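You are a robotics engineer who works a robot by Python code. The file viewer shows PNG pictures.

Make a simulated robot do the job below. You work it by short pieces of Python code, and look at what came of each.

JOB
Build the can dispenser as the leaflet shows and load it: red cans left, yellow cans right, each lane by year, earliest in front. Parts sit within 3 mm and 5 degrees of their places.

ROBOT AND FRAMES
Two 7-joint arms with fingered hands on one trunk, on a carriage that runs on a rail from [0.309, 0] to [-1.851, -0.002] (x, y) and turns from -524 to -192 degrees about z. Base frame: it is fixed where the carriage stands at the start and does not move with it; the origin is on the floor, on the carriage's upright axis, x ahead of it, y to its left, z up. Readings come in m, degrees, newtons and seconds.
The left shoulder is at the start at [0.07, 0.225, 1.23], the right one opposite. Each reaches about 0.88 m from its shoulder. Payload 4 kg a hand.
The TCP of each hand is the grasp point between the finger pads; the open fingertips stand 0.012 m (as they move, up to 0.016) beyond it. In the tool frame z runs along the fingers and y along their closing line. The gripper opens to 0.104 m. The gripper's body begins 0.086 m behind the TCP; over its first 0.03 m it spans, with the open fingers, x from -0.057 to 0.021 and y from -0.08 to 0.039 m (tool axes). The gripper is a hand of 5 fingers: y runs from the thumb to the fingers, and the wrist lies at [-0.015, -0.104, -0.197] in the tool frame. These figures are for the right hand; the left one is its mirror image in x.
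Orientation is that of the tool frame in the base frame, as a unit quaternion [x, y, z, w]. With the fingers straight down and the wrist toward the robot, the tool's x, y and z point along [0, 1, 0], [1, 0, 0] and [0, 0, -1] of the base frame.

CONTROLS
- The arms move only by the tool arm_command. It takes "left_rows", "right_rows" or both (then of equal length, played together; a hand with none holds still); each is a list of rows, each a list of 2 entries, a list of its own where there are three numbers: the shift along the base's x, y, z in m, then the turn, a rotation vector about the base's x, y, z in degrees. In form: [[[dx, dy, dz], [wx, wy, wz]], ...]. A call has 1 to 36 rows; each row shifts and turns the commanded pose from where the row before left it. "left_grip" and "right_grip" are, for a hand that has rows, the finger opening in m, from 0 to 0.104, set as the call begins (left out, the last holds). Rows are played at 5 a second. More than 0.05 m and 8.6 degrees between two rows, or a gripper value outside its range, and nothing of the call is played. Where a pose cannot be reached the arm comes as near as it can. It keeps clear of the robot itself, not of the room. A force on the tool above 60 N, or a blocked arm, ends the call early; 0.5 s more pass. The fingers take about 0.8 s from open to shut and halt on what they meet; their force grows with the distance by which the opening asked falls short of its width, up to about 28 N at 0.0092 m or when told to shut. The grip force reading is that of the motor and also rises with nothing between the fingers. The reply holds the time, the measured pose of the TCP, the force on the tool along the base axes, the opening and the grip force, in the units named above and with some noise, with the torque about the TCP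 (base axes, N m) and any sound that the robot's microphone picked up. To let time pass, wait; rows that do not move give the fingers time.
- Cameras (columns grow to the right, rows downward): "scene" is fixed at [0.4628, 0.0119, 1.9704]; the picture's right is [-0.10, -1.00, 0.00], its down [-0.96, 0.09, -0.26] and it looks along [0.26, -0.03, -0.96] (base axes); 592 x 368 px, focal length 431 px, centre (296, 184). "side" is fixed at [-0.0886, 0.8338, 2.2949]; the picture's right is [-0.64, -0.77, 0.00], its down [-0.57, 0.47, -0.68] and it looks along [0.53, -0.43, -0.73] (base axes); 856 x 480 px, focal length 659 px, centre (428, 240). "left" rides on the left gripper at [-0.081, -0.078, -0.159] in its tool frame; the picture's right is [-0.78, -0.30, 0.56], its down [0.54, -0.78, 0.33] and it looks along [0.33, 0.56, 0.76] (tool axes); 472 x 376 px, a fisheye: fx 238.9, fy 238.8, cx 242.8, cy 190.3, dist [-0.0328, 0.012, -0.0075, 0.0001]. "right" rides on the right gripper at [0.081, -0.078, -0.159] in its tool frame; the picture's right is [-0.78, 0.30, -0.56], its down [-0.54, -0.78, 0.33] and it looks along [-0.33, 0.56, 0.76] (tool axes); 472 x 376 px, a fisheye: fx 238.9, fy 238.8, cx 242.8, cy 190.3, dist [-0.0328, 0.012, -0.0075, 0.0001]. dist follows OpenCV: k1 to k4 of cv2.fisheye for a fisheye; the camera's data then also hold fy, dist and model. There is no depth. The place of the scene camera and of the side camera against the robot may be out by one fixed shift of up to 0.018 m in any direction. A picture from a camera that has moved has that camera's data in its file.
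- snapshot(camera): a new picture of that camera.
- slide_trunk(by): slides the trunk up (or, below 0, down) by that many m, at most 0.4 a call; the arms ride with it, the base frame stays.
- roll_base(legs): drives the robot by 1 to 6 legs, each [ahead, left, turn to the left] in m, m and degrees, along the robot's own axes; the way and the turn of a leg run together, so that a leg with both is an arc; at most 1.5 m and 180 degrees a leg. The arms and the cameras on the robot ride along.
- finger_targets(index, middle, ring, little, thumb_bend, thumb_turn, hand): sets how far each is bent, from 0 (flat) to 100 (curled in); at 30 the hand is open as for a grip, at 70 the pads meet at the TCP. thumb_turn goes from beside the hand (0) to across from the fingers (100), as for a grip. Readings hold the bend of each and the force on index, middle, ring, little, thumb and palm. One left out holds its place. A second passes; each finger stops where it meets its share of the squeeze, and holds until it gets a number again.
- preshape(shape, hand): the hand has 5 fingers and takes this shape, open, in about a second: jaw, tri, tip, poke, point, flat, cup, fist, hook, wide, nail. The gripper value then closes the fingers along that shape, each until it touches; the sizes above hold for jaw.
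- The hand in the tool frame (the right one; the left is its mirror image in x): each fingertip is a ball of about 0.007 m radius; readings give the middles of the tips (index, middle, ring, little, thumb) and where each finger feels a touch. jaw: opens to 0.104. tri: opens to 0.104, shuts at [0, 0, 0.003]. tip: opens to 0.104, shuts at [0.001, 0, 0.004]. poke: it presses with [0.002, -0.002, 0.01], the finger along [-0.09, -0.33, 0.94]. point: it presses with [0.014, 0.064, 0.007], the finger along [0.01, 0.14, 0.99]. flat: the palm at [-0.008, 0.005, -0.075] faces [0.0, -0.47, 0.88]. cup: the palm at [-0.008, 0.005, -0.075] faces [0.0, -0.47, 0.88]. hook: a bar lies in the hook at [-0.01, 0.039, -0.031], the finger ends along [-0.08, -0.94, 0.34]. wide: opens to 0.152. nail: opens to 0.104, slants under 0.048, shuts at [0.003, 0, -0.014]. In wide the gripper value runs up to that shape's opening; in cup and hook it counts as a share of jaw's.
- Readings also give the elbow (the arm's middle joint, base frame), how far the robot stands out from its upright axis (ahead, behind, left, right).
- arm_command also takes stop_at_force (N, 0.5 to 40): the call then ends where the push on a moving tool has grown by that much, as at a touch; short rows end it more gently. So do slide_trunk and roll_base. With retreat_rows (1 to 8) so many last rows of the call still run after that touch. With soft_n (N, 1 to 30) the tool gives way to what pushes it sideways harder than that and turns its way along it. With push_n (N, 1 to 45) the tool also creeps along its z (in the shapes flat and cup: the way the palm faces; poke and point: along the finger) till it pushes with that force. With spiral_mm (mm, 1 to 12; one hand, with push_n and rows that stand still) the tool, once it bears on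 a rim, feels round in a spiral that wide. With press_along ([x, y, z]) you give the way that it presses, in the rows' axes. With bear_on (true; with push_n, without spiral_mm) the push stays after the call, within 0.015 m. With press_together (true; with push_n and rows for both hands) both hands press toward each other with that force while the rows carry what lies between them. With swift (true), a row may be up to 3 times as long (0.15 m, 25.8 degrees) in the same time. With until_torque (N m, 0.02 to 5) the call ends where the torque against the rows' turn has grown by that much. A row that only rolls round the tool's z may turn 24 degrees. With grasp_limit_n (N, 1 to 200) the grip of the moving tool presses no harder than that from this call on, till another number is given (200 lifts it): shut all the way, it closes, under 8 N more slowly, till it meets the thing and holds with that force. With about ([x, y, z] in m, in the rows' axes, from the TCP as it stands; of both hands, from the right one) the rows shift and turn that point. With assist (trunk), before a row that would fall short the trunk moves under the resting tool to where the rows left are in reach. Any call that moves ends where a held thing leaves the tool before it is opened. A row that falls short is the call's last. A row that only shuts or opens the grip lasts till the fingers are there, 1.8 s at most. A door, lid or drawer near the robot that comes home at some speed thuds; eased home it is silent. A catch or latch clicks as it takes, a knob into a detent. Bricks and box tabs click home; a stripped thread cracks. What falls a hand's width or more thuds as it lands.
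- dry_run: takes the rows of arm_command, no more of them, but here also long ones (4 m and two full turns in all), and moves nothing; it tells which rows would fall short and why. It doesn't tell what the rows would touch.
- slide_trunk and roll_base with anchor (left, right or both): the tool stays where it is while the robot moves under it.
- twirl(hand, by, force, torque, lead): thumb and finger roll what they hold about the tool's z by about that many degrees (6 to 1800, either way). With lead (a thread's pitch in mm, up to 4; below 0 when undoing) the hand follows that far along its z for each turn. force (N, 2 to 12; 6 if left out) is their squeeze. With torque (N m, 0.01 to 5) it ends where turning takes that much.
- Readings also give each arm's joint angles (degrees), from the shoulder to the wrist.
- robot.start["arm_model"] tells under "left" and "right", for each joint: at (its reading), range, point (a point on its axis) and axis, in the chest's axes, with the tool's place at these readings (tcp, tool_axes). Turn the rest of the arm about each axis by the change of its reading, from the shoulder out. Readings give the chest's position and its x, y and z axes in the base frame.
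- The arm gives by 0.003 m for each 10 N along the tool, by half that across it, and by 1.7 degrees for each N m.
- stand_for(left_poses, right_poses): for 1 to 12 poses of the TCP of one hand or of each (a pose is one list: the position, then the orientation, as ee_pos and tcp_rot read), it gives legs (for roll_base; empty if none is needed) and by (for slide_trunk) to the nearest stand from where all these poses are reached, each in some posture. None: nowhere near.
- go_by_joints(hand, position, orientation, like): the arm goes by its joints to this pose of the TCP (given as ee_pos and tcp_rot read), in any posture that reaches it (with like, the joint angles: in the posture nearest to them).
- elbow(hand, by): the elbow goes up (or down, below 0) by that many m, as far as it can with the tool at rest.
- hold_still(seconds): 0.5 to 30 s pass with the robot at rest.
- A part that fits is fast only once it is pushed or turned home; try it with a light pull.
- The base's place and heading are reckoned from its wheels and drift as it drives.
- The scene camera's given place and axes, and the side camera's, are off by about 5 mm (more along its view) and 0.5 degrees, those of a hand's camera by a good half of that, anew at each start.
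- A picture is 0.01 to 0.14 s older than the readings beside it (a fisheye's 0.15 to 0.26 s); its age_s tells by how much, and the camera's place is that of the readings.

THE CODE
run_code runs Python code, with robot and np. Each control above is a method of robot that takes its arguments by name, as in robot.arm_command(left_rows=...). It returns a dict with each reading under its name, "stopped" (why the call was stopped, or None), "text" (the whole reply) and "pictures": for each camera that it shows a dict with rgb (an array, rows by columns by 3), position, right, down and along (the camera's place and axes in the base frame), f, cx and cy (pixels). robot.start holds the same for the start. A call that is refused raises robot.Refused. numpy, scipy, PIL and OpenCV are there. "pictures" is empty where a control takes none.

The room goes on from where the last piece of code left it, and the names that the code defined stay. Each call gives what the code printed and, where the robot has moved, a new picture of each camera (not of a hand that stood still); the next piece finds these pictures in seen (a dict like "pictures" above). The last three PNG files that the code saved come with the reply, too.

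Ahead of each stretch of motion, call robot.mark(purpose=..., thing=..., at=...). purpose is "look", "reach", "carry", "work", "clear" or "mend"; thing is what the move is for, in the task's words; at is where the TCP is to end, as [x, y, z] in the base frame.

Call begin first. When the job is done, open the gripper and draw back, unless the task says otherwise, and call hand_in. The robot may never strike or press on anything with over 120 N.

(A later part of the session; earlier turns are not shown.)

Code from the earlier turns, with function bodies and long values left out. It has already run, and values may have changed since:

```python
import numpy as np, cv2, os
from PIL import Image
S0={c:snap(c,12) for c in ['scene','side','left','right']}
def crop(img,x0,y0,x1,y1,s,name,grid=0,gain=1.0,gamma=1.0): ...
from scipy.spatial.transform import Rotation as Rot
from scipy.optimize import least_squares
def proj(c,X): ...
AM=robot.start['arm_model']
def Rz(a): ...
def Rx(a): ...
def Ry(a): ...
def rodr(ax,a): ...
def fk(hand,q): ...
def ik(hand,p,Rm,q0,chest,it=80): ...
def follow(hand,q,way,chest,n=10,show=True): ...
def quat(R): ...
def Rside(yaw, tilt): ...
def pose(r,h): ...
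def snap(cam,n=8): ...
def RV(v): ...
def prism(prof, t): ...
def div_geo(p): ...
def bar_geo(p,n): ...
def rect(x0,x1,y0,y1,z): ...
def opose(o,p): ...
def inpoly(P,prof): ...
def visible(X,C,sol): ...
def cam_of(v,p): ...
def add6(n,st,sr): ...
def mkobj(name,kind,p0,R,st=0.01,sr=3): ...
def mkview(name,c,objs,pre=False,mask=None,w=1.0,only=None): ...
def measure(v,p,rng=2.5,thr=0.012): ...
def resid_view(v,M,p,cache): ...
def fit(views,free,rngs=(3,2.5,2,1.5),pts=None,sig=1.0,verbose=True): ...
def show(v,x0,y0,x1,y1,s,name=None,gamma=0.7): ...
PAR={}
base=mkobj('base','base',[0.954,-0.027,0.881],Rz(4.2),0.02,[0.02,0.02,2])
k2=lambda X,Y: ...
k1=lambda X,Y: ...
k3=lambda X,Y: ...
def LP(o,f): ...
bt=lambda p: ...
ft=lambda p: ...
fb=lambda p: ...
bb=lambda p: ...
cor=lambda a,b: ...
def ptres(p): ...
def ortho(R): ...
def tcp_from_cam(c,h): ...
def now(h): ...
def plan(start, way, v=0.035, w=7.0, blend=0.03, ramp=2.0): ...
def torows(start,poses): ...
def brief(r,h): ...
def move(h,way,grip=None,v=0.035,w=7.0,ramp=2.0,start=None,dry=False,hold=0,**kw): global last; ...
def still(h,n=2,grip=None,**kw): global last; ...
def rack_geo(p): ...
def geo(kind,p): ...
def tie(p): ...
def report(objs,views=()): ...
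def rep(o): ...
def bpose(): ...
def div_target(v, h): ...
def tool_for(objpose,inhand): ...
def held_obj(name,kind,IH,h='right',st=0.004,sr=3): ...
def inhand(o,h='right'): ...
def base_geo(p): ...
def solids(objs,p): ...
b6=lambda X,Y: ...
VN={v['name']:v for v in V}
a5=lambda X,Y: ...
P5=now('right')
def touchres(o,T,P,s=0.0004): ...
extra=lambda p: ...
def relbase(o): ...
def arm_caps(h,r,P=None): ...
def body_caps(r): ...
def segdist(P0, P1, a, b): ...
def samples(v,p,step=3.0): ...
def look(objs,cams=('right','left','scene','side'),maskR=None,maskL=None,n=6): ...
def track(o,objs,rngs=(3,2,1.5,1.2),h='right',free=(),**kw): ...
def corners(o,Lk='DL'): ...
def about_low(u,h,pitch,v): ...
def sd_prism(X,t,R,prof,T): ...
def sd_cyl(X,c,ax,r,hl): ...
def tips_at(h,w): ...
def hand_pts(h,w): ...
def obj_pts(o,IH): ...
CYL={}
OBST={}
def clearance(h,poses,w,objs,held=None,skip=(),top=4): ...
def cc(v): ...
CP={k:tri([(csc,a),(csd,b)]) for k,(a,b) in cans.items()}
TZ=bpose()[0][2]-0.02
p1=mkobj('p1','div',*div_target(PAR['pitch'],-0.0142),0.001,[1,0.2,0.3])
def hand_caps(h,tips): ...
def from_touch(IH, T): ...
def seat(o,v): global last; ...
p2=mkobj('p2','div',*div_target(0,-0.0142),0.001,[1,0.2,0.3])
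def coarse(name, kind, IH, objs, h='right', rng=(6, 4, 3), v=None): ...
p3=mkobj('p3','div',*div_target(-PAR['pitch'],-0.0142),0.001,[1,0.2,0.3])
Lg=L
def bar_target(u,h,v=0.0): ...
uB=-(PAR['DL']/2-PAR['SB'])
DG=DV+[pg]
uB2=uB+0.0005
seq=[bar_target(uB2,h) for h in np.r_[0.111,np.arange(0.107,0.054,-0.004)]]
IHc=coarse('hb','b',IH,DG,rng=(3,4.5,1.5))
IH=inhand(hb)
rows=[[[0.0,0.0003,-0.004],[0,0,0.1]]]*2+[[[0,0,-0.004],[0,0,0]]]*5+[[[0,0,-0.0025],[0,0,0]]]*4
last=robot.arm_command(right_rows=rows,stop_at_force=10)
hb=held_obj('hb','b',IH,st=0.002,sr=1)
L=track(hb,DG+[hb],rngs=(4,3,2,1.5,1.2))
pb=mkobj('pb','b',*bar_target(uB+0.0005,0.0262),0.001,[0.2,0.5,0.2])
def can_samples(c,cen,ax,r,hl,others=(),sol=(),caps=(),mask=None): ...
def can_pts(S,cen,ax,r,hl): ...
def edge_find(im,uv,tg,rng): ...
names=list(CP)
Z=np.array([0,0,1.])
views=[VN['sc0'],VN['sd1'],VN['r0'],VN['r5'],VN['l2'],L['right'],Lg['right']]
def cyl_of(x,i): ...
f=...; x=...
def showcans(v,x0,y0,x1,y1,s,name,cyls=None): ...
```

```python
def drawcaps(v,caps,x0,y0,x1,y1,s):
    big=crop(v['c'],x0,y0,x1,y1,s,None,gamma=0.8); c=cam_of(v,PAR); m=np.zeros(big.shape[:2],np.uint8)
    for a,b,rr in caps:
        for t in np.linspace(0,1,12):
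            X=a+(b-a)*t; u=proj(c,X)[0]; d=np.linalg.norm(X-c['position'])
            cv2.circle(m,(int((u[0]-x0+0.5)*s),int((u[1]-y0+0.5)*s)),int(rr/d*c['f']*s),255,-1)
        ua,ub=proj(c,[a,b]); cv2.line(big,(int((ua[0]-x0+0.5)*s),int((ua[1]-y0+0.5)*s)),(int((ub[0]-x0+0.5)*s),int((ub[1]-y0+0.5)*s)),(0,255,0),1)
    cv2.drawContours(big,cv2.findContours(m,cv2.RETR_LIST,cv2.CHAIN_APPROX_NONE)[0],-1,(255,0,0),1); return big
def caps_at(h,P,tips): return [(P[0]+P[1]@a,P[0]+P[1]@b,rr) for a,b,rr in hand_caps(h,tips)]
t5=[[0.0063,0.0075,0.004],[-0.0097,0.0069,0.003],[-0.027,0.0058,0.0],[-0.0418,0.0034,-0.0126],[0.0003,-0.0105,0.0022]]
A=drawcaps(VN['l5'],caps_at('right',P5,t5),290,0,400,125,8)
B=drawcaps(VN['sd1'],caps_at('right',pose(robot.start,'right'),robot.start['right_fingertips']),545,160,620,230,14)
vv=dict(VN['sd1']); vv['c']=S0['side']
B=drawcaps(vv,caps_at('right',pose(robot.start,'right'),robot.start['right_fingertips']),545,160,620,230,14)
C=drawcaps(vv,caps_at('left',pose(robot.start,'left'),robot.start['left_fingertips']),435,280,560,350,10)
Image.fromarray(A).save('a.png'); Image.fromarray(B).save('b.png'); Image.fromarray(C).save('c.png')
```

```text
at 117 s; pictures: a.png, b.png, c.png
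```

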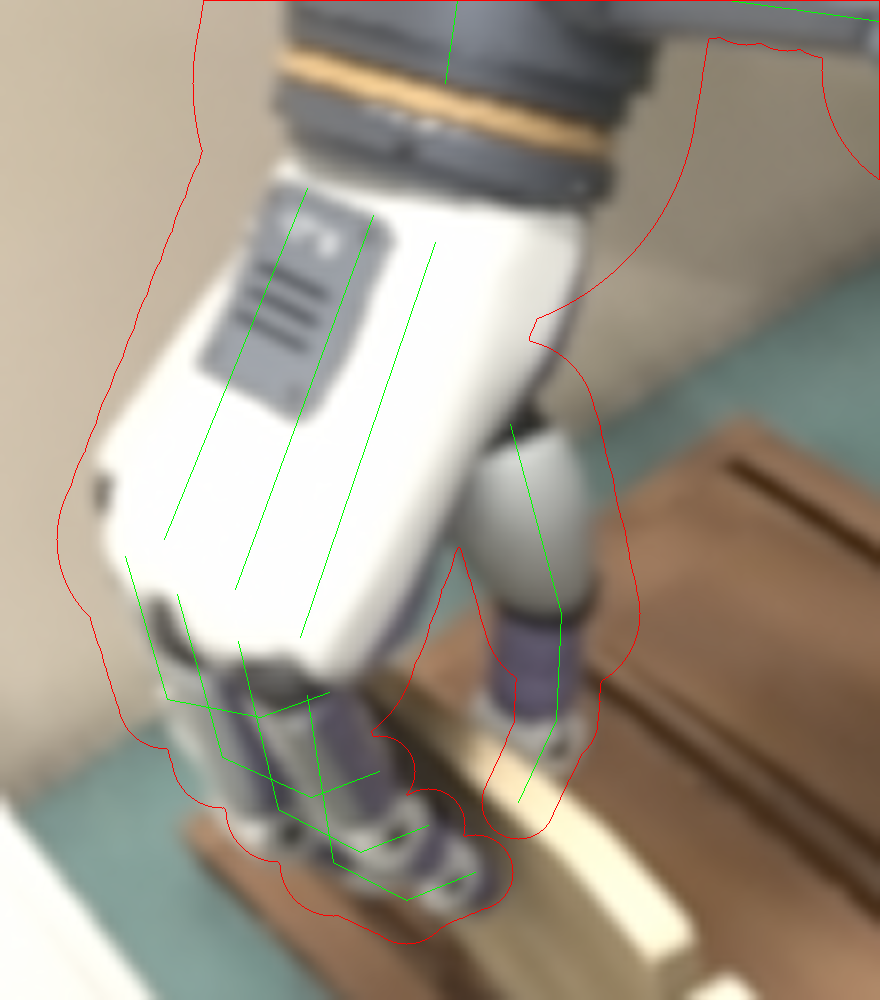

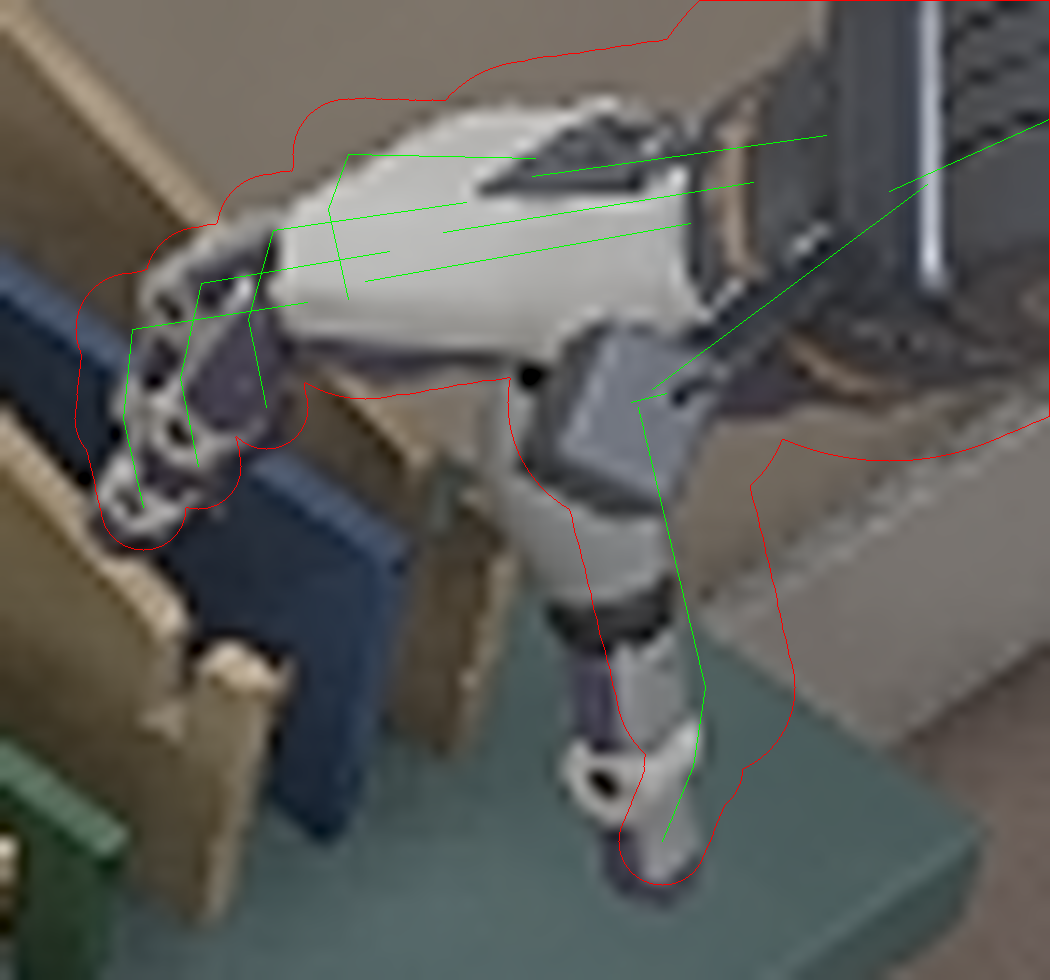

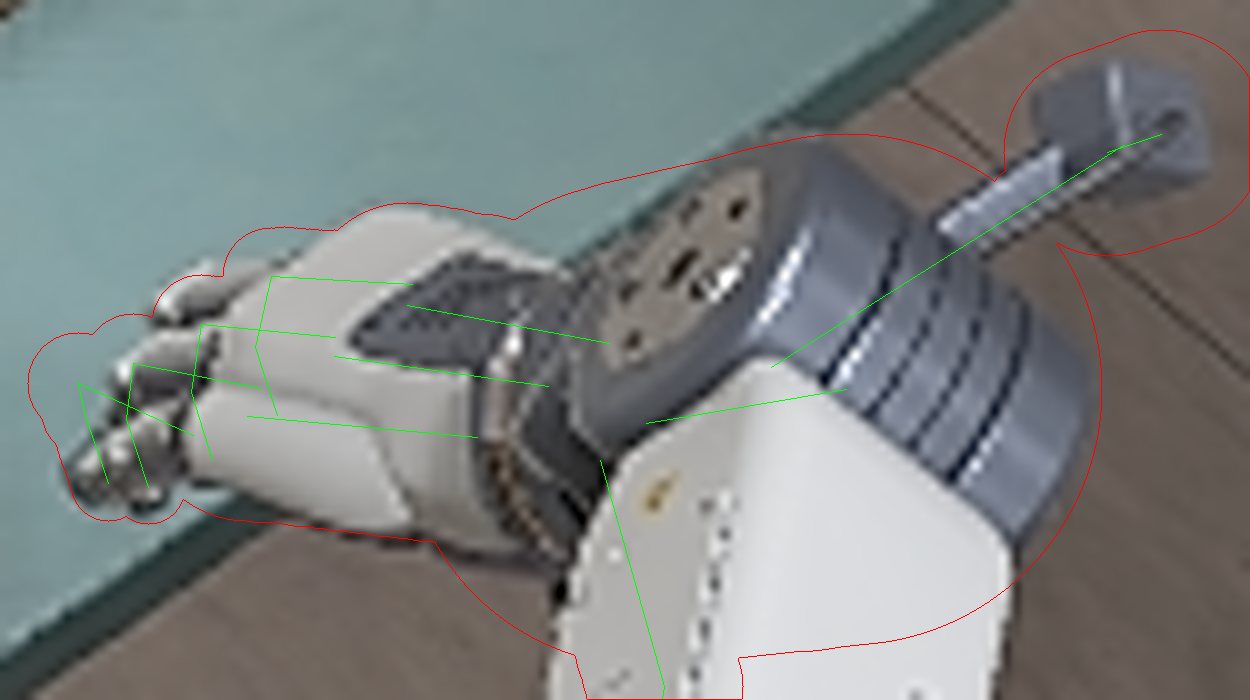

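```python
def hand_caps(h,tips):
    s=1 if h=='right' else -1; C=[]; m=lambda x,y,z:np.array([s*x,y,z]); tips=np.array(tips)
    for x in (0.004,-0.015,-0.038): C.append((m(x,0.020,-0.077),m(x*0.8-0.003,-0.038,-0.122),0.020))
    C+=[(m(-0.015,-0.055,-0.133),m(-0.015,-0.104,-0.197),0.038),(m(-0.015,-0.104,-0.197),m(-0.015,-0.105,-0.198),0.058),(m(0.081,-0.082,-0.165),m(0.085,-0.09,-0.175),0.02),(m(0.081,-0.085,-0.17),m(0,-0.075,-0.16),0.008)]
    for i,x in enumerate((0.012,-0.009,-0.029,-0.047)):
        k=m(x,0.028,-0.07); t=tips[i]; f=np.clip((t[1]-0.007)/0.052,0,1); a=np.radians(20+55*f)
        dip=t+np.array([0,np.cos(a),-np.sin(a)])*0.017; pip=np.array([(k[0]+t[0])/2,0.034+0.027*f,t[2]*0.5-0.028-0.010*f])
        C+=[(k,pip,0.0105),(pip,dip,0.009),(dip,t,0.008)]
    tb=m(0.003,-0.033,-0.085); t=tips[4]; f=np.clip((-t[1]-0.008)/0.052,0,1); mid=tb+(t-tb)*0.55+np.array([0,-0.009+0.007*f,0]); a=np.radians(42+55*f); ip=t+np.array([0,-np.cos(a),-np.sin(a)])*0.019
    C+=[(tb,mid,0.0145),(mid,ip,0.009),(ip,t,0.008)]
    return C
CAPN=['palm']*3+['wrist','drum','camera','stalk']+[n+s for n in('index','middle','ring','little') for s in('0','1','2')]+['thumb0','thumb1','thumb2']
CR,CH,CZ=0.026,0.087,0.876
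for k in CYL: CYL[k]=(np.r_[CYL[k][0][:2],CZ+CH/2],Z,CR,CH/2)
OBST['table']=(np.array([0.89,0.03,0.878]),)+OBST['table'][1:]
def Rgrasp(h,psi,phi):
    R=np.array([[0,0,-1.],[0,1,0],[1,0,0]]).T if h=='left' else np.array([[0,0,1.],[0,-1,0],[1,0,0]]).T
    return Rz(psi)@Ry(phi)@R
def grasp(h,k,psi,phi,h0,fw=0.001):
    R=Rgrasp(h,psi,phi); c=CYL[k][0]; p=np.r_[c[:2],CZ+h0]+Rz(psi)@[fw,0,0]
    return p,R,(R.T@(c-p),R.T@Z)
def ramp_h(u): return PAR['Rh']*(PAR['Ru1']-u)/(PAR['Ru1']-PAR['Ru0'])
def lane_pose(h,IHc,u,v,dh,tilt=0.0):
    # tool pose that lays the can across the lane, dh over its rest height at u; thumb uphill; tilt>0 leans the hand downhill
    tb,Rb=bpose(); cen=tb+Rb@[u,v,ramp_h(u)+CR/np.cos(np.radians(6.5))+dh]; a=IHc[1]
    aw=Rb@[0,-1 if h=='left' else 1,0]; y=np.array([0,1.,0]); y=y-a*(y@a); y/=np.linalg.norm(y); yw=Rb@Ry(tilt)@[1,0,0]
    R=np.stack([aw,yw,np.cross(aw,yw)],1)@np.stack([a,y,np.cross(a,y)],1).T
    return cen-R@IHc[0],R
vY=PAR['pitch']/2; vR=-vY
ALLC=dict(CYL)
print('lane clearance by tilt and grip height (left hand), first/second can')
for phi in (10,15,20,25,30,35):
    row=[]
    for h0 in (0.045,0.05,0.055,0.06):
        p,R,ih=grasp('left','Y27',-90,phi,h0)
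        a=clearance('left',[lane_pose('left',ih,0.035,vY,0.001)],0.062,[p1,p2,p3],top=1)[0]; b=clearance('left',[lane_pose('left',ih,-0.015,vY,0.001)],0.062,[p1,p2,p3],top=1)[0]; c_=clearance('left',[lane_pose('left',ih,-0.04,vY,0.014)],0.062,[p1,p2,p3],top=1)[0]
        t=clearance('left',[(p,R)],0.075,[],skip=list(CYL),top=6); t=[q for q in t if q[1]=='table'][0]
        row.append('%g: %s %s %s | tab %s'%(h0,a[0],b[0],c_[0],t[0]))
    print(phi,'   '.join(row))
order=['Y27','R27','Y28','R28','Y29','R29']
for n,k in enumerate(order):
    for h in ('left','right'):
        for phi in (12,20):
            out=[]
            for psi in range(-130,131,10):
                p,R,ih=grasp(h,k,psi,phi,0.053)
                poses=[(p-R[:,2]*d+Z*e,R) for d,e in ((0,0),(0.02,0),(0.04,0.0),(0.055,0.02),(0.06,0.05),(0.06,0.1),(0,0.04),(0,0.08))]
                cl=[q for q in clearance(h,poses,0.076,[p1,pb,base],skip=order[:n+1],top=4) if q[1]!='table'][0]
                if cl[0]>4: out.append('%d:%.0f'%(psi,cl[0]))
            print(k,h,phi,' '.join(out))
```

```text
lane clearance by tilt and grip height (left hand), first/second can
10 0.045: 1.5 1.5 1.4 | tab -4.1   0.05: 6.5 6.5 6.4 | tab 0.9   0.055: 8.3 6.5 8.3 | tab 5.9   0.06: 3.4 1.5 3.5 | tab 10.9
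15 0.045: 3.7 3.7 3.5 | tab -0.9   0.05: 7.9 5.4 7.9 | tab 4.1   0.055: 3.0 0.5 3.0 | tab 9.1   0.06: -1.9 -4.5 -1.9 | tab 14.1
20 0.045: 6.1 3.4 6.0 | tab 1.7   0.05: 2.4 -1.0 2.3 | tab 6.7   0.055: -2.3 -5.3 -2.2 | tab 11.7   0.06: -7.2 -10.3 -7.2 | tab 16.7
25 0.045: 0.8 -3.3 0.7 | tab 4.5   0.05: -3.5 -7.4 -3.7 | tab 9.5   0.055: -7.3 -10.8 -7.2 | tab 14.5   0.06: -12.3 -15.8 -12.2 | tab 19.5
30 0.045: -5.2 -9.9 -5.3 | tab 7.5   0.05: -9.2 -12.7 -9.6 | tab 12.5   0.055: -11.9 -16.1 -11.8 | tab 17.5   0.06: -16.9 -17.2 -16.8 | tab 22.5
35 0.045: -11.0 -15.9 -11.0 | tab 10.8   0.05: -13.7 -16.3 -14.4 | tab 15.8   0.055: -16.3 -17.2 -16.2 | tab 20.8   0.06: -17.0 -17.0 -17.1 | tab 25.8
Y27 left 12 -100:9
Y27 left 20 -110:5 -100:11
Y27 right 12 
Y27 right 20 
R27 left 12 
R27 left 20 
R27 right 12 
R27 right 20 
Y28 left 12 -130:17 -120:11
Y28 left 20 -130:19 -120:12
Y28 right 12 50:6
Y28 right 20 50:5
R28 left 12 -130:54 -120:62 -110:70 -100:78 -90:72 -80:64 -70:56 -60:48 -50:41 -40:35 -30:30 -20:28 -10:24 0:21 10:15 20:7
R28 left 20 -130:54 -120:61 -110:69 -100:77 -90:72 -80:64 -70:56 -60:48 -50:41 -40:35 -30:30 -20:28 -10:24 0:21 10:15 20:7
R28 right 12 -110:6 -100:42 -90:69 -80:62 -70:54 -60:46 -50:39 -40:34 -30:30 -20:23 -10:18 0:15 10:9
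R28 right 20 -110:10 -100:46 -90:69 -80:61 -70:53 -60:46 -50:39 -40:33 -30:29 -20:22 -10:18 0:15 10:9
Y29 left 12 -130:84 -120:93 -110:103 -100:112 -90:119 -80:111 -70:103 -60:95 -50:88 -40:81 -30:76 -20:72 -10:71 0:66 10:62 20:49 30:25
Y29 left 20 -130:88 -120:96 -110:103 -100:111 -90:119 -80:111 -70:103 -60:95 -50:88 -40:81 -30:76 -20:72 -10:71 0:66 10:62 20:47 30:24
Y29 right 12 -100:16 -90:45 -80:76 -70:101 -60:93 -50:86 -40:80 -30:76 -20:70 -10:64 0:61 10:56 20:48 30:36 40:21
Y29 right 20 -110:5 -100:32 -90:59 -80:89 -70:100 -60:93 -50:86 -40:80 -30:75 -20:69 -10:64 0:61 10:56 20:48 30:36 40:21
R29 left 12 -130:90 -120:110 -110:120 -100:125 -90:132 -80:139 -70:147 -60:154 -50:160 -40:152 -30:144 -20:137 -10:130 0:124 10:119 20:115 30:114 40:110 50:103 60:68 70:36 80:8
R29 left 20 -130:107 -120:114 -110:121 -100:126 -90:132 -80:139 -70:146 -60:154 -50:160 -40:152 -30:144 -20:137 -10:130 0:124 10:119 20:115 30:114 40:111 50:109 60:78 70:44 80:7
R29 right 12 -100:30 -90:60 -80:90 -70:123 -60:156 -50:159 -40:151 -30:143 -20:136 -10:129 0:123 10:118 20:112 30:106 40:101 50:95 60:87 70:74 80:60 90:48 100:41 110:28 120:20
R29 right 20 -110:21 -100:48 -90:74 -80:103 -70:134 -60:156 -50:158 -40:150 -30:143 -20:136 -10:129 0:124 10:119 20:113 30:107 40:101 50:96 60:87 70:76 80:61 90:50 100:46 110:34 120:21
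at 117 s; pictures: none, as the robot has not moved
```

```python
for k,skip in (('R27',['Y27','R27']),('Y27',['Y27'])):
  for h in ('left','right'):
    for psi in list(range(-125,-84,5))+list(range(-60,101,10)):
        p,R,ih=grasp(h,k,psi,13,0.053)
        cl=[q for q in clearance(h,[(p+Z*e,R) for e in (0,0.03,0.06,0.09)],0.07,[p1,pb,base],skip=skip,top=5) if q[1]!='table'][:2]
        if cl[0][0]>-12: print(k,h,psi,cl)
for h,rg in (('left',range(-135,-105,5)),('right',range(35,70,5))):
    for psi in rg:
        p,R,ih=grasp(h,'Y28',psi,13,0.053)
        print('Y28',h,psi,[q for q in clearance(h,[(p+Z*e,R) for e in (0,0.03,0.06,0.09)],0.07,[p1,pb,base],skip=order[:3],top=5) if q[1]!='table'][:2])
```

```text
R27 left -125 [(-3.8, 'leaflet', 'little0', 0), (59.4, 'Y29', 'thumb2', 0)]
R27 left -120 [(-3.2, 'leaflet', 'little0', 0), (57.6, 'R28', 'drum', 0)]
R27 left -115 [(-2.0, 'leaflet', 'little0', 0), (42.1, 'R28', 'drum', 0)]
R27 left -110 [(-0.4, 'leaflet', 'little0', 0), (26.7, 'R28', 'drum', 0)]
R27 left -105 [(1.6, 'leaflet', 'little0', 0), (11.4, 'R28', 'drum', 0)]
R27 left -100 [(-3.3, 'R28', 'drum', 0), (4.1, 'leaflet', 'little0', 0)]
R27 left -10 [(-10.2, 'Y29', 'palm', 0), (4.4, 'R29', 'drum', 0)]
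R27 right -60 [(23.8, 'Y29', 'little0', 0), (27.1, 'R28', 'wrist', 0)]
R27 right -50 [(2.8, 'R28', 'wrist', 0), (16.0, 'Y29', 'palm', 0)]
R27 right 30 [(-8.8, 'Y29', 'wrist', 0), (32.3, 'R29', 'wrist', 0)]
R27 right 40 [(7.6, 'R29', 'wrist', 0), (14.4, 'Y29', 'wrist', 0)]
Y27 left -125 [(7.6, 'leaflet', 'little0', 0), (24.8, 'R28', 'thumb1', 0)]
Y27 left -120 [(8.3, 'leaflet', 'little0', 0), (22.2, 'R28', 'thumb1', 0)]
Y27 left -115 [(9.4, 'leaflet', 'little0', 0), (20.1, 'R28', 'thumb1', 0)]
Y27 left -110 [(11.0, 'leaflet', 'little0', 0), (18.7, 'R28', 'thumb1', 0)]
Y27 left -105 [(13.1, 'leaflet', 'little0', 0), (15.7, 'R28', 'thumb0', 0)]
Y27 left -100 [(12.4, 'R28', 'thumb0', 0), (15.6, 'leaflet', 'little0', 0)]
Y27 left -95 [(9.7, 'R28', 'thumb0', 0), (18.7, 'leaflet', 'little0', 0)]
Y27 left -90 [(7.3, 'R28', 'thumb0', 0), (22.2, 'leaflet', 'little0', 0)]
Y27 left -85 [(4.2, 'R28', 'thumb0', 0), (26.2, 'leaflet', 'little0', 0)]
Y27 right -90 [(-7.7, 'leaflet', 'drum', 0), (-0.3, 'R28', 'little0', 0)]
Y27 right -85 [(-4.2, 'R28', 'little0', 0), (5.7, 'leaflet', 'drum', 0)]
Y27 right 10 [(-11.1, 'Y29', 'palm', 0), (-9.5, 'R28', 'thumb0', 0)]
Y28 left -135 [(22.8, 'leaflet', 'drum', 0), (23.0, 'R29', 'thumb2', 0)]
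Y28 left -130 [(21.1, 'R29', 'thumb2', 0), (38.5, 'leaflet', 'drum', 0)]
Y28 left -125 [(19.7, 'R29', 'thumb2', 0), (29.1, 'R28', 'drum', 0)]
Y28 left -120 [(13.4, 'R28', 'drum', 0), (13.4, 'Y29', 'drum', 0)]
Y28 left -115 [(-4.2, 'Y29', 'drum', 0), (0.6, 'R28', 'drum', 0)]
Y28 left -110 [(-21.7, 'Y29', 'drum', 0), (-7.8, 'R28', 'drum', 0)]
Y28 right 35 [(-1.5, 'R29', 'thumb0', 0), (22.1, 'base', 'little0', 0)]
Y28 right 40 [(1.3, 'R29', 'thumb0', 0), (17.2, 'base', 'little0', 0)]
Y28 right 45 [(3.6, 'R29', 'thumb0', 0), (13.6, 'base', 'little0', 0)]
Y28 right 50 [(6.7, 'R29', 'thumb0', 0), (11.8, 'base', 'little0', 0)]
Y28 right 55 [(10.3, 'R29', 'thumb0', 0), (11.3, 'base', 'little0', 0)]
Y28 right 60 [(10.2, 'base', 'little0', 0), (12.1, 'R29', 'thumb1', 0)]
Y28 right 65 [(8.1, 'base', 'little0', 0), (13.8, 'R29', 'thumb1', 0)]
at 117 s; pictures: none, as the robot has not moved
```

```python
ch=np.array(last['chest position']); PHI,H0=12.5,0.0535
GP={'Y27':('left',-101),'R27':('right',38),'Y28':('right',57),'R28':('left',-55),'Y29':('left',-45),'R29':('left',-45)}
def carry_way(h,k,u,v,dh):
    p,R,ih=grasp(h,k,GP[k][1],PHI,H0); pl,Rl=lane_pose(h,ih,u,v,dh)
    return (p,R),ih,(pl,Rl)
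for k,u,v in (('Y27',0.035,vY),('R28',-0.015,vR),('Y29',-0.04,vY),('R29',-0.04,vR)):
    (p,R),ih,(pl,Rl)=carry_way('left',k,u,v,0.002); print(k)
    q,e1,e2,_=ik('left',p+Z*0.1,R,[40,50,-30,70,100,-70,0],ch,200); print(q.round(0),e1,e2)
    if k=='Y27': qY27=q
    follow('left',q,[(p,R),(p+Z*0.16,R),(pl+Z*0.14,Rl),(pl,Rl)],ch)
q=np.array(last['right_joint angles'])
for k,u,v in (('R27',0.035,vR),('Y28',-0.015,vY)):
    (p,R),ih,(pl,Rl)=carry_way('right',k,u,v,0.002); print(k)
    q=follow('right',q,[(np.array([0.78,-0.17,1.10]),R),(p+Z*0.15,R),(p,R),(p+Z*0.16,R),(pl+Z*0.14,Rl),(pl,Rl),(pl+Z*0.14,Rl)],ch)
```

```text
Y27
[ 16.  47.  15.  69. 118. -91.   3.] 3.925231146709438e-16 4.2890534546938936e-14
[0.801 0.414 0.93 ] [ 18.  42.  11.  54. 115. -93. -13.] err 0.000 elbow [0.47 0.46 1.  ] wrist [0.74 0.63 0.96]
[0.801 0.414 1.09 ] [ 18.  50.  16.  74. 120. -91.  11.] err 0.000 elbow [0.46 0.49 1.03] wrist [0.74 0.63 1.12]
[0.968 0.011 1.074] [ 94.   9. -89.  74.  54. -89.  64.] err 0.000 elbow [0.71 0.26 1.25] wrist [ 0.87 -0.02  1.27]
[0.968 0.011 0.934] [ 79.   8. -91.  71.  42. -81.  68.] err 0.000 elbow [0.71 0.25 1.17] wrist [ 0.87 -0.02  1.13]
R28
[-15.  21.  56. 111.  93. -68.  27.] 6.206335383118183e-17 2.015299497997828e-14
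[0.713 0.465 0.93 ] [-15.  15.  52.  99.  95. -67.   9.] err 0.000 elbow [0.3  0.33 0.91] wrist [0.52 0.57 0.96]
[0.713 0.465 1.09 ] [-15.  27.  58. 116.  93. -69.  37.] err 0.000 elbow [0.31 0.39 0.94] wrist [0.52 0.57 1.12]
[ 0.925 -0.094  1.079] [ 98.  -6. -94.  67.  61. -90.  72.] err 0.000 elbow [0.71 0.17 1.28] wrist [ 0.82 -0.13  1.28]
[ 0.925 -0.094  0.939] [ 81.  -7. -94.  64.  44. -86.  75.] err 0.000 elbow [0.7  0.17 1.18] wrist [ 0.82 -0.13  1.14]
Y29
[-65.  48.  38. 136. 130.   7.   8.] 0.019118404026491335 2.900848600759582
[0.694 0.36  0.93 ] [-33.   5.  38. 122.  88. -39.  16.] err 0.000 elbow [0.2  0.27 0.94] wrist [0.48 0.42 0.96]
[0.694 0.36  1.09 ] [-23.  12.  52. 142.  71. -58.  54.] err 0.000 elbow [0.25 0.31 0.92] wrist [0.48 0.42 1.12]
[0.893 0.006 1.082] [102.  12. -96.  91.  63. -91.  78.] err 0.062 elbow [0.7  0.28 1.3 ] wrist [ 0.79 -0.03  1.28]
[0.893 0.006 0.942] [  85.   12. -100.   89.   47.  -87.   83.] err 0.000 elbow [0.71 0.28 1.2 ] wrist [ 0.79 -0.03  1.14]
R29
[ -3.  84. -55. 143. 126.  65.   8.] 0.061532812221501094 7.691863113668787
[0.689 0.211 0.93 ] [ -7.  71. -59. 134. 113.  60.  14.] err 0.000 elbow [0.37 0.54 1.1 ] wrist [0.48 0.28 0.96]
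[0.689 0.211 1.09 ] [  5. 100. -54. 143. 136.  66.  14.] err 0.236 elbow [0.38 0.56 1.27] wrist [0.52 0.35 1.08]
[ 0.9   -0.095  1.082] [  59.  -22.  -35.   73.  163.  112. -148.] err 0.283 elbow [0.65 0.09 1.08] wrist [ 0.81 -0.12  1.27]
[ 0.9   -0.095  0.942] [  42.  -22.  -38.   71.  156.   97. -144.] err 0.034 elbow [0.59 0.09 1.01] wrist [ 0.8  -0.13  1.14]
R27
[ 0.78 -0.17  1.1 ] [ -4.  28. -16. 143. -14. -66. 117.] err 0.087 elbow [ 0.37 -0.38  0.93] wrist [ 0.58 -0.21  1.1 ]
[0.823 0.326 1.08 ] [ 46. -22. -77.  69. -40. -91. 157.] err 0.161 elbow [ 0.6  -0.08  1.02] wrist [0.66 0.23 1.06]
[0.823 0.326 0.93 ] [ 31. -22. -77.  50. -56. -77. 171.] err 0.180 elbow [ 0.54 -0.08  0.97] wrist [0.64 0.21 0.89]
[0.823 0.326 1.09 ] [ 49. -22. -78.  70. -37. -92. 157.] err 0.167 elbow [ 0.61 -0.08  1.03] wrist [0.66 0.23 1.07]
[ 0.973 -0.071  1.074] [ 90.  20. -84.  82.  52. -85.  54.] err 0.045 elbow [ 0.7  -0.32  1.24] wrist [ 0.87 -0.05  1.27]
[ 0.973 -0.071  0.934] [ 76.  19. -87.  79.  40. -76.  58.] err 0.000 elbow [ 0.69 -0.32  1.15] wrist [ 0.87 -0.05  1.13]
[ 0.973 -0.071  1.074] [ 93.  20. -88.  82.  55. -83.  55.] err 0.000 elbow [ 0.7  -0.32  1.25] wrist [ 0.87 -0.05  1.27]
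Y28
[ 0.78 -0.17  1.1 ] [ -4.  56. -11. 143.   7. -42. 130.] err 0.016 elbow [ 0.38 -0.51  1.04] wrist [ 0.59 -0.28  1.12]
[0.778 0.178 1.08 ] [ 15.  -9. -57. 116. -39. -66. 118.] err 0.028 elbow [ 0.47 -0.16  0.91] wrist [0.58 0.07 1.11]
[0.778 0.178 0.93 ] [ -1.  -7. -50. 100. -57. -38. 133.] err 0.000 elbow [ 0.38 -0.17  0.9 ] wrist [0.58 0.07 0.96]
[0.778 0.178 1.09 ] [ 17.  -9. -58. 117. -38. -68. 119.] err 0.000 elbow [ 0.48 -0.16  0.92] wrist [0.58 0.07 1.12]
[0.917 0.028 1.079] [ 98.   9. -92.  84.  59. -88.  68.] err 0.000 elbow [ 0.71 -0.26  1.28] wrist [0.81 0.05 1.28]
[0.917 0.028 0.939] [ 81.   8. -95.  82.  43. -83.  72.] err 0.000 elbow [ 0.71 -0.25  1.18] wrist [0.81 0.05 1.14]
[0.917 0.028 1.079] [100.   8. -96.  84.  62. -86.  69.] err 0.000 elbow [ 0.71 -0.25  1.29] wrist [0.81 0.05 1.28]
at 117 s; pictures: none, as the robot has not moved
```

```python
def ik_el(hand,p,Rm,q0,chest,el,it=120):
    rg=np.array(AM[hand]['range']); q=np.array(q0,float)
    for k in range(it):
        t,R,pts,axs=fk(hand,q)
        e=np.r_[p-chest-t,0.3*Rot.from_matrix(Rm@R.T).as_rotvec()]
        J=np.vstack([np.cross(axs,t-pts).T,0.3*axs.T]); Ji=J.T@np.linalg.inv(J@J.T+1e-5*np.eye(6))
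        Je=np.cross(axs,pts[3]-pts).T; Je[:,3:]=0; N=np.eye(7)-Ji@J; JN=Je@N
        z=JN.T@np.linalg.solve(JN@JN.T+2e-3*np.eye(3),el-chest-pts[3])*(k<it-10)*0.5
        dq=Ji@e+N@z; dq*=min(1,0.25/np.abs(dq).max()); q=np.clip(q+np.degrees(dq),rg[:,0]+1,rg[:,1]-1)
    t,R,pts,axs=fk(hand,q)
    return q,np.linalg.norm(p-chest-t)+0.3*np.linalg.norm(Rot.from_matrix(Rm@R.T).as_rotvec()),pts+chest,axs
def arm_clear(pts,axs,skip):
    X=pts[5]+(pts[3]-pts[5])*np.linspace(0.05,1,25)[:,None]; e1=np.cross(axs[5],[0.3,0.2,0.9]); e1/=np.linalg.norm(e1); e2=np.cross(axs[5],e1)
    D=np.array([pts[5]+axs[5]*s+0.045*(np.cos(a)*e1+np.sin(a)*e2) for s in (-0.042,0,0.042) for a in np.linspace(0,6.28,24)])
    res=[]
    for n,c in CYL.items():
        if n not in skip: res+=[(round(float(sd_cyl(X,*c).min()-0.044)*1e3),n,'forearm'),(round(float(sd_cyl(D,*c).min())*1e3),n,'drum')]
    for n in ('table','leaflet'): res+=[(round(float(sd_prism(X,*OBST[n]).min()-0.044)*1e3),n,'forearm'),(round(float(sd_prism(D,*OBST[n]).min())*1e3),n,'drum')]
    return sorted(res)[:2]
for k,psis in (('Y27',(-101,)),('R27',(-98,-101,-104)),('Y28',(-115,-122,-129)),('R28',(-70,-85)),('Y29',(-70,-90)),('R29',(-80,-100))):
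    skip=order[:order.index(k)+1]
    for psi in psis:
        p,R,ih=grasp('left',k,psi,PHI,H0)
        hc=[c for c in clearance('left',[(p+Z*e,R) for e in (0,0.03,0.06)],0.07,[p1,pb,base],skip=skip,top=8) if c[1]!='table' and c[2]!='drum'][:1]
        for el in ([0.4,0.6,1.0],[0.45,0.6,1.2],[0.55,0.5,1.4]):
            q,e,pts,axs=ik_el('left',p,R,[60,50,-40,80,140,-80,0],ch,np.array(el))
            print(k,psi,q.round(0),'e%.3f'%e,'elbow',pts[3].round(2),arm_clear(pts,axs,skip),hc)
```

```text
Y27 -101 [ 19.  56. -20.  54. 144. -81. -22.] e0.000 elbow [0.46 0.5  1.05] [(32, 'table', 'drum'), (49, 'table', 'forearm')] [(13.0, 'R28', 'thumb0', 0)]
Y27 -101 [ 31.  64. -51.  54. 163. -77. -32.] e0.029 elbow [0.47 0.53 1.1 ] [(31, 'table', 'drum'), (52, 'table', 'forearm')] [(13.0, 'R28', 'thumb0', 0)]
Y27 -101 [ 50.  68. -85.  51. 163. -80. -39.] e0.195 elbow [0.49 0.53 1.14] [(52, 'table', 'drum'), (70, 'table', 'forearm')] [(13.0, 'R28', 'thumb0', 0)]
R27 -98 [ 15.  57. -24.  73. 147. -61. -19.] e0.000 elbow [0.44 0.5  1.05] [(-5, 'R28', 'forearm'), (3, 'R28', 'drum')] [(5.3, 'leaflet', 'little0', 0)]
R27 -98 [ 27.  65. -49.  72. 163. -57. -30.] e0.033 elbow [0.46 0.53 1.1 ] [(-1, 'R28', 'forearm'), (0, 'R28', 'drum')] [(5.3, 'leaflet', 'little0', 0)]
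R27 -98 [ 55.  69. -91.  68. 163. -62. -42.] e0.235 elbow [0.49 0.54 1.15] [(26, 'table', 'drum'), (27, 'R28', 'forearm')] [(5.3, 'leaflet', 'little0', 0)]
R27 -101 [ 18.  56. -26.  70. 146. -65. -19.] e0.000 elbow [0.45 0.5  1.05] [(-3, 'R28', 'forearm'), (10, 'R28', 'drum')] [(3.6, 'leaflet', 'little0', 0)]
R27 -101 [ 31.  64. -52.  69. 163. -61. -30.] e0.027 elbow [0.47 0.52 1.1 ] [(2, 'R28', 'forearm'), (7, 'R28', 'drum')] [(3.6, 'leaflet', 'little0', 0)]
R27 -101 [ 54.  67. -88.  66. 163. -64. -40.] e0.205 elbow [0.49 0.53 1.14] [(25, 'table', 'drum'), (26, 'R28', 'forearm')] [(3.6, 'leaflet', 'little0', 0)]
R27 -104 [ 21.  55. -28.  66. 145. -69. -20.] e0.000 elbow [0.46 0.5  1.05] [(-2, 'R28', 'forearm'), (19, 'R28', 'drum')] [(2.2, 'leaflet', 'little0', 0)]
R27 -104 [ 34.  62. -56.  66. 163. -65. -30.] e0.022 elbow [0.48 0.52 1.1 ] [(5, 'R28', 'forearm'), (15, 'R28', 'drum')] [(2.2, 'leaflet', 'little0', 0)]
R27 -104 [ 53.  65. -85.  63. 163. -67. -39.] e0.173 elbow [0.5  0.53 1.14] [(23, 'R28', 'forearm'), (24, 'table', 'drum')] [(2.2, 'leaflet', 'little0', 0)]
Y28 -115 [ 22.  53. -39.  87. 142. -56. -16.] e0.000 elbow [0.47 0.49 1.04] [(-18, 'R28', 'forearm'), (-13, 'Y29', 'forearm')] [(17.5, 'R29', 'thumb1', 0)]
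Y28 -115 [ 40.  60. -69.  87. 163. -50. -31.] e0.012 elbow [0.5  0.51 1.09] [(-15, 'R28', 'forearm'), (-5, 'Y29', 'forearm')] [(17.5, 'R29', 'thumb1', 0)]
Y28 -115 [ 49.  61. -81.  86. 163. -50. -36.] e0.085 elbow [0.51 0.51 1.12] [(-15, 'R28', 'forearm'), (-1, 'R28', 'drum')] [(17.5, 'R29', 'thumb1', 0)]
Y28 -122 [ 27.  50. -42.  81. 141. -65. -16.] e0.000 elbow [0.49 0.48 1.03] [(-18, 'R28', 'forearm'), (-6, 'Y29', 'forearm')] [(19.2, 'R29', 'thumb2', 0)]
Y28 -122 [ 47.  57. -75.  81. 163. -58. -31.] e0.009 elbow [0.52 0.5  1.1 ] [(-9, 'R28', 'forearm'), (8, 'Y29', 'forearm')] [(19.2, 'R29', 'thumb2', 0)]
Y28 -122 [ 52.  58. -83.  80. 163. -58. -34.] e0.056 elbow [0.53 0.5  1.11] [(-7, 'R28', 'forearm'), (12, 'Y29', 'forearm')] [(19.2, 'R29', 'thumb2', 0)]
Y28 -129 [ 33.  47. -45.  75. 140. -74. -17.] e0.000 elbow [0.52 0.46 1.03] [(-14, 'R28', 'forearm'), (-3, 'Y29', 'forearm')] [(20.8, 'R29', 'thumb2', 0)]
Y28 -129 [ 52.  54. -80.  75. 163. -66. -31.] e0.006 elbow [0.55 0.49 1.1 ] [(1, 'R28', 'forearm'), (18, 'Y29', 'forearm')] [(20.8, 'R29', 'thumb2', 0)]
Y28 -129 [ 56.  54. -86.  74. 163. -66. -34.] e0.037 elbow [0.55 0.49 1.11] [(3, 'R28', 'forearm'), (21, 'Y29', 'forearm')] [(20.8, 'R29', 'thumb2', 0)]
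R28 -70 [-41.  57.  23.  87. 161. -48. -28.] e0.000 elbow [0.27 0.51 1.08] [(67, 'table', 'drum'), (91, 'table', 'forearm')] [(56.1, 'Y29', 'thumb2', 0)]
R28 -70 [ 13.  95. -71.  70. 163. -71. -57.] e0.530 elbow [0.38 0.57 1.24] [(156, 'table', 'drum'), (175, 'table', 'forearm')] [(56.1, 'Y29', 'thumb2', 0)]
R28 -70 [ 10.  98. -68.  72. 163. -70. -53.] e0.534 elbow [0.38 0.56 1.26] [(172, 'table', 'drum'), (190, 'table', 'forearm')] [(56.1, 'Y29', 'thumb2', 0)]
R28 -85 [-23.  57.  17.  74. 148. -69. -22.] e0.000 elbow [0.32 0.51 1.06] [(54, 'table', 'drum'), (76, 'table', 'forearm')] [(67.3, 'Y29', 'thumb2', 0)]
R28 -85 [  65.   86. -117.   63.  163.  -77.  -52.] e0.399 elbow [0.4  0.56 1.21] [(128, 'table', 'drum'), (135, 'table', 'forearm')] [(67.3, 'Y29', 'thumb2', 0)]
R28 -85 [  81.   84. -135.   60.  163.  -80.  -55.] e0.425 elbow [0.42 0.56 1.21] [(138, 'table', 'drum'), (144, 'table', 'forearm')] [(67.3, 'Y29', 'thumb2', 0)]
Y29 -70 [-49.  53.  21. 107. 163. -31. -34.] e0.000 elbow [0.24 0.5  1.09] [(84, 'table', 'drum'), (104, 'table', 'forearm')] [(103.1, 'R29', 'thumb2', 0)]
Y29 -70 [ 23.  97. -83.  88. 163. -61. -69.] e0.562 elbow [0.37 0.57 1.25] [(103, 'table', 'drum'), (128, 'table', 'forearm')] [(103.1, 'R29', 'thumb2', 0)]
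Y29 -70 [ 12. 101. -73.  89. 163. -61. -64.] e0.568 elbow [0.37 0.56 1.28] [(126, 'table', 'drum'), (150, 'table', 'forearm')] [(103.1, 'R29', 'thumb2', 0)]
Y29 -90 [-34.  60.  12.  94. 155. -54. -27.] e0.000 elbow [0.3  0.52 1.08] [(31, 'table', 'drum'), (61, 'table', 'forearm')] [(118.1, 'R29', 'thumb2', 0)]
Y29 -90 [  53.   89. -104.   85.  163.  -63.  -60.] e0.364 elbow [0.39 0.56 1.21] [(57, 'table', 'drum'), (72, 'table', 'forearm')] [(118.1, 'R29', 'thumb2', 0)]
Y29 -90 [  88.   88. -140.   83.  163.  -64.  -60.] e0.377 elbow [0.4  0.56 1.22] [(60, 'table', 'drum'), (74, 'table', 'forearm')] [(118.1, 'R29', 'thumb2', 0)]
R29 -80 [-36.  58.  -2. 120. 163. -16. -40.] e0.000 elbow [0.28 0.51 1.07] [(68, 'table', 'drum'), (85, 'table', 'forearm')] [(139.9, 'base', 'middle2', 0)]
R29 -80 [ 36.  85. -90. 104. 163. -42. -85.] e0.520 elbow [0.4  0.56 1.19] [(38, 'table', 'drum'), (54, 'table', 'forearm')] [(139.9, 'base', 'middle2', 0)]
R29 -80 [  86.   83. -132.  105.  163.  -35. -103.] e0.590 elbow [0.43 0.56 1.21] [(50, 'table', 'drum'), (79, 'table', 'forearm')] [(139.9, 'base', 'middle2', 0)]
R29 -100 [-19.  64. -13. 109. 153. -38. -28.] e0.000 elbow [0.34 0.53 1.08] [(24, 'table', 'drum'), (46, 'table', 'forearm')] [(127.1, 'base', 'middle2', 0)]
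R29 -100 [ 31.  80. -77. 104. 163. -41. -60.] e0.261 elbow [0.42 0.56 1.17] [(15, 'table', 'drum'), (44, 'table', 'forearm')] [(127.1, 'base', 'middle2', 0)]
R29 -100 [  66.   80. -115.  101.  163.  -46.  -64.] e0.337 elbow [0.44 0.56 1.19] [(18, 'table', 'drum'), (47, 'table', 'forearm')] [(127.1, 'base', 'middle2', 0)]
at 117 s; pictures: none, as the robot has not moved
```

```python
_hc=hand_caps
def hand_caps(h,tips):
    C=_hc(h,tips); i=CAPN.index('little0'); k,pip,r=C[i]; f=np.clip((tips[3][1]-0.007)/0.052,0,1); pip=pip.copy(); pip[1]=0.033+0.019*f
    C[i]=(k,pip,0.010); C[i+1]=(pip,C[i+1][1],0.009); return C
for k,psis,u,v in (('R27',(-97,-102),0.035,vR),('Y28',(-120,-130),-0.012,vY)):
    skip=order[:order.index(k)+1]
    for phi,h0,dh in ((13,0.053,0.001),(19,0.048,0.003),(24,0.047,0.008)):
      for cz in (1.23,1.31):
        for psi in psis:
            p,R,ih=grasp('left',k,psi,phi,h0); c2=np.array([ch[0],0,cz])
            hc=[c for c in clearance('left',[(p+Z*e,R) for e in (0,0.03,0.06)],0.07,[p1,pb,base],skip=skip,top=8) if c[2]!='drum'][:2]
            pl,Rl=lane_pose('left',ih,u,v,dh); lc_=clearance('left',[(pl,Rl)],0.062,[p1,p2,p3],top=1)[0][0]
            ql=follow('left',np.array([90,0,-90,70,50,-85,65.]),[(pl,Rl)],c2,show=False)
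            out=[]
            for el in ([0.45,0.5,cz-0.3],[0.45,0.55,cz-0.18]):
                q,e,pts,axs=ik_el('left',p,R,[20,50,-20,80,140,-70,-10],c2,np.array(el)); out.append((int(q[4]),round(e,3),round(pts[3][2],2),arm_clear(pts,axs,skip)[0]))
            print(k,'phi',phi,'cz',cz,psi,[(a,b) for a,b,c,d in hc],'lane',lc_,ql.round(0)[[1,3,5]],out)
p,R,ih=grasp('right','Y28',58,PHI,H0)
for el in ([0.45,-0.3,0.9],[0.55,-0.3,1.0],[0.6,-0.25,1.2]):
    q,e,pts,axs=ik_el('right',p,R,[15,-5,-55,100,-50,-50,125],ch,np.array(el)); print(q.round(0),round(e,3),pts[3].round(2),arm_clear(pts,axs,order[:3]))
```

```text
R27 phi 13 cz 1.23 -97 [(6.2, 'table'), (10.0, 'leaflet')] lane 6.8 [-11.  48. -80.] [(120, np.float64(0.0), np.float64(0.98), (-13, 'R28', 'forearm')), (155, np.float64(0.0), np.float64(1.07), (-5, 'R28', 'forearm'))]
R27 phi 13 cz 1.23 -102 [(6.2, 'table'), (8.2, 'leaflet')] lane 6.8 [-11.  48. -80.] [(120, np.float64(0.0), np.float64(0.99), (-13, 'R28', 'forearm')), (152, np.float64(0.0), np.float64(1.07), (0, 'R28', 'forearm'))]
R27 phi 13 cz 1.31 -97 [(6.2, 'table'), (10.0, 'leaflet')] lane 6.8 [-15.  38. -73.] [(130, np.float64(0.0), np.float64(1.07), (-13, 'R28', 'forearm')), (163, np.float64(0.001), np.float64(1.13), (-8, 'R28', 'drum'))]
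R27 phi 13 cz 1.31 -102 [(6.2, 'table'), (8.2, 'leaflet')] lane 6.8 [-15.  38. -73.] [(128, np.float64(0.0), np.float64(1.07), (-10, 'R28', 'forearm')), (163, np.float64(0.0), np.float64(1.13), (1, 'R28', 'forearm'))]
R27 phi 19 cz 1.23 -97 [(4.1, 'table'), (9.1, 'leaflet')] lane 5.7 [-15.  43. -83.] [(113, np.float64(0.0), np.float64(0.98), (-14, 'R28', 'forearm')), (147, np.float64(0.0), np.float64(1.07), (-4, 'R28', 'forearm'))]
R27 phi 19 cz 1.23 -102 [(4.1, 'table'), (7.0, 'leaflet')] lane 5.7 [-15.  43. -83.] [(114, np.float64(0.0), np.float64(0.99), (-13, 'R28', 'forearm')), (145, np.float64(0.0), np.float64(1.07), (2, 'R28', 'forearm'))]
R27 phi 19 cz 1.31 -97 [(4.1, 'table'), (9.1, 'leaflet')] lane 5.7 [-20.  31. -74.] [(123, np.float64(0.0), np.float64(1.06), (-9, 'R28', 'forearm')), (161, np.float64(0.0), np.float64(1.14), (-10, 'R28', 'drum'))]
R27 phi 19 cz 1.31 -102 [(4.1, 'table'), (7.0, 'leaflet')] lane 5.7 [-20.  31. -74.] [(122, np.float64(0.0), np.float64(1.07), (-6, 'R28', 'forearm')), (158, np.float64(0.0), np.float64(1.14), (3, 'R28', 'drum'))]
R27 phi 24 cz 1.23 -97 [(5.8, 'table'), (10.1, 'leaflet')] lane 2.9 [-19.  37. -84.] [(107, np.float64(0.0), np.float64(0.98), (-10, 'R28', 'forearm')), (139, np.float64(0.0), np.float64(1.07), (0, 'R28', 'forearm'))]
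R27 phi 24 cz 1.23 -102 [(5.8, 'table'), (7.8, 'leaflet')] lane 2.9 [-19.  37. -84.] [(109, np.float64(0.0), np.float64(0.99), (-8, 'R28', 'forearm')), (139, np.float64(0.0), np.float64(1.07), (7, 'R28', 'forearm'))]
R27 phi 24 cz 1.31 -97 [(5.8, 'table'), (10.1, 'leaflet')] lane 2.9 [-22.  22. -74.] [(117, np.float64(0.0), np.float64(1.06), (-3, 'R28', 'forearm')), (155, np.float64(0.0), np.float64(1.14), (-9, 'R28', 'drum'))]
R27 phi 24 cz 1.31 -102 [(5.8, 'table'), (7.8, 'leaflet')] lane 2.9 [-22.  22. -74.] [(116, np.float64(0.0), np.float64(1.07), (2, 'R28', 'forearm')), (152, np.float64(0.0), np.float64(1.14), (2, 'R28', 'drum'))]
Y28 phi 13 cz 1.23 -120 [(6.2, 'table'), (18.9, 'R29')] lane 4.9 [ 11.  83. -86.] [(123, np.float64(0.0), np.float64(0.99), (-21, 'Y29', 'forearm')), (147, np.float64(0.0), np.float64(1.06), (-17, 'R28', 'forearm'))]
Y28 phi 13 cz 1.23 -130 [(6.2, 'table'), (21.1, 'R29')] lane 4.9 [ 11.  83. -86.] [(123, np.float64(0.0), np.float64(0.99), (-22, 'Y29', 'forearm')), (145, np.float64(0.0), np.float64(1.05), (-10, 'R28', 'forearm'))]
Y28 phi 13 cz 1.31 -120 [(6.2, 'table'), (18.9, 'R29')] lane 4.9 [  9.  77. -83.] [(129, np.float64(0.0), np.float64(1.06), (-14, 'Y29', 'forearm')), (155, np.float64(0.0), np.float64(1.12), (-3, 'R28', 'forearm'))]
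Y28 phi 13 cz 1.31 -130 [(6.2, 'table'), (21.1, 'R29')] lane 4.9 [  9.  77. -83.] [(127, np.float64(0.0), np.float64(1.07), (-6, 'Y29', 'forearm')), (150, np.float64(0.0), np.float64(1.11), (12, 'R28', 'forearm'))]
Y28 phi 19 cz 1.23 -120 [(4.1, 'table'), (18.9, 'R29')] lane 3.0 [  8.  80. -89.] [(117, np.float64(0.0), np.float64(0.99), (-19, 'Y29', 'forearm')), (140, np.float64(0.0), np.float64(1.06), (-6, 'R28', 'forearm'))]
Y28 phi 19 cz 1.23 -130 [(4.1, 'table'), (21.2, 'R29')] lane 3.0 [  8.  80. -89.] [(118, np.float64(0.0), np.float64(0.99), (-18, 'Y29', 'forearm')), (139, np.float64(0.0), np.float64(1.05), (-1, 'R28', 'forearm'))]
Y28 phi 19 cz 1.31 -120 [(4.1, 'table'), (18.9, 'R29')] lane 3.0 [  7.  74. -86.] [(123, np.float64(0.0), np.float64(1.06), (-7, 'Y29', 'forearm')), (149, np.float64(0.0), np.float64(1.12), (7, 'R28', 'forearm'))]
Y28 phi 19 cz 1.31 -130 [(4.1, 'table'), (21.2, 'R29')] lane 3.0 [  7.  74. -86.] [(121, np.float64(0.0), np.float64(1.07), (2, 'Y29', 'forearm')), (144, np.float64(0.0), np.float64(1.12), (20, 'R28', 'forearm'))]
Y28 phi 24 cz 1.23 -120 [(5.8, 'table'), (18.9, 'R29')] lane -0.6 [  5.  78. -92.] [(112, np.float64(0.0), np.float64(0.99), (-13, 'Y29', 'forearm')), (134, np.float64(0.0), np.float64(1.06), (5, 'R28', 'forearm'))]
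Y28 phi 24 cz 1.23 -130 [(5.8, 'table'), (21.2, 'R29')] lane -0.6 [  5.  78. -92.] [(113, np.float64(0.0), np.float64(0.99), (-12, 'Y29', 'forearm')), (134, np.float64(0.0), np.float64(1.06), (10, 'R28', 'forearm'))]
Y28 phi 24 cz 1.31 -120 [(5.8, 'table'), (18.9, 'R29')] lane -0.6 [  4.  71. -89.] [(118, np.float64(0.0), np.float64(1.06), (2, 'Y29', 'forearm')), (143, np.float64(0.0), np.float64(1.13), (12, 'Y29', 'drum'))]
Y28 phi 24 cz 1.31 -130 [(5.8, 'table'), (21.2, 'R29')] lane -0.6 [  4.  71. -89.] [(117, np.float64(0.0), np.float64(1.07), (10, 'Y29', 'forearm')), (140, np.float64(0.0), np.float64(1.12), (28, 'Y29', 'forearm'))]
[ 16.   4. -68. 101. -51. -55. 149.] 0.0 [ 0.48 -0.23  0.91] [(33, 'table', 'drum'), (51, 'table', 'forearm')]
[ 37.   8. -90. 101. -41. -72. 167.] 0.0 [ 0.58 -0.25  0.96] [(33, 'table', 'drum'), (50, 'table', 'forearm')]
[ 44.   8. -97. 101. -37. -76. 171.] 0.009 [ 0.61 -0.25  0.99] [(33, 'table', 'drum'), (50, 'table', 'forearm')]
at 117 s; pictures: none, as the robot has not moved
```

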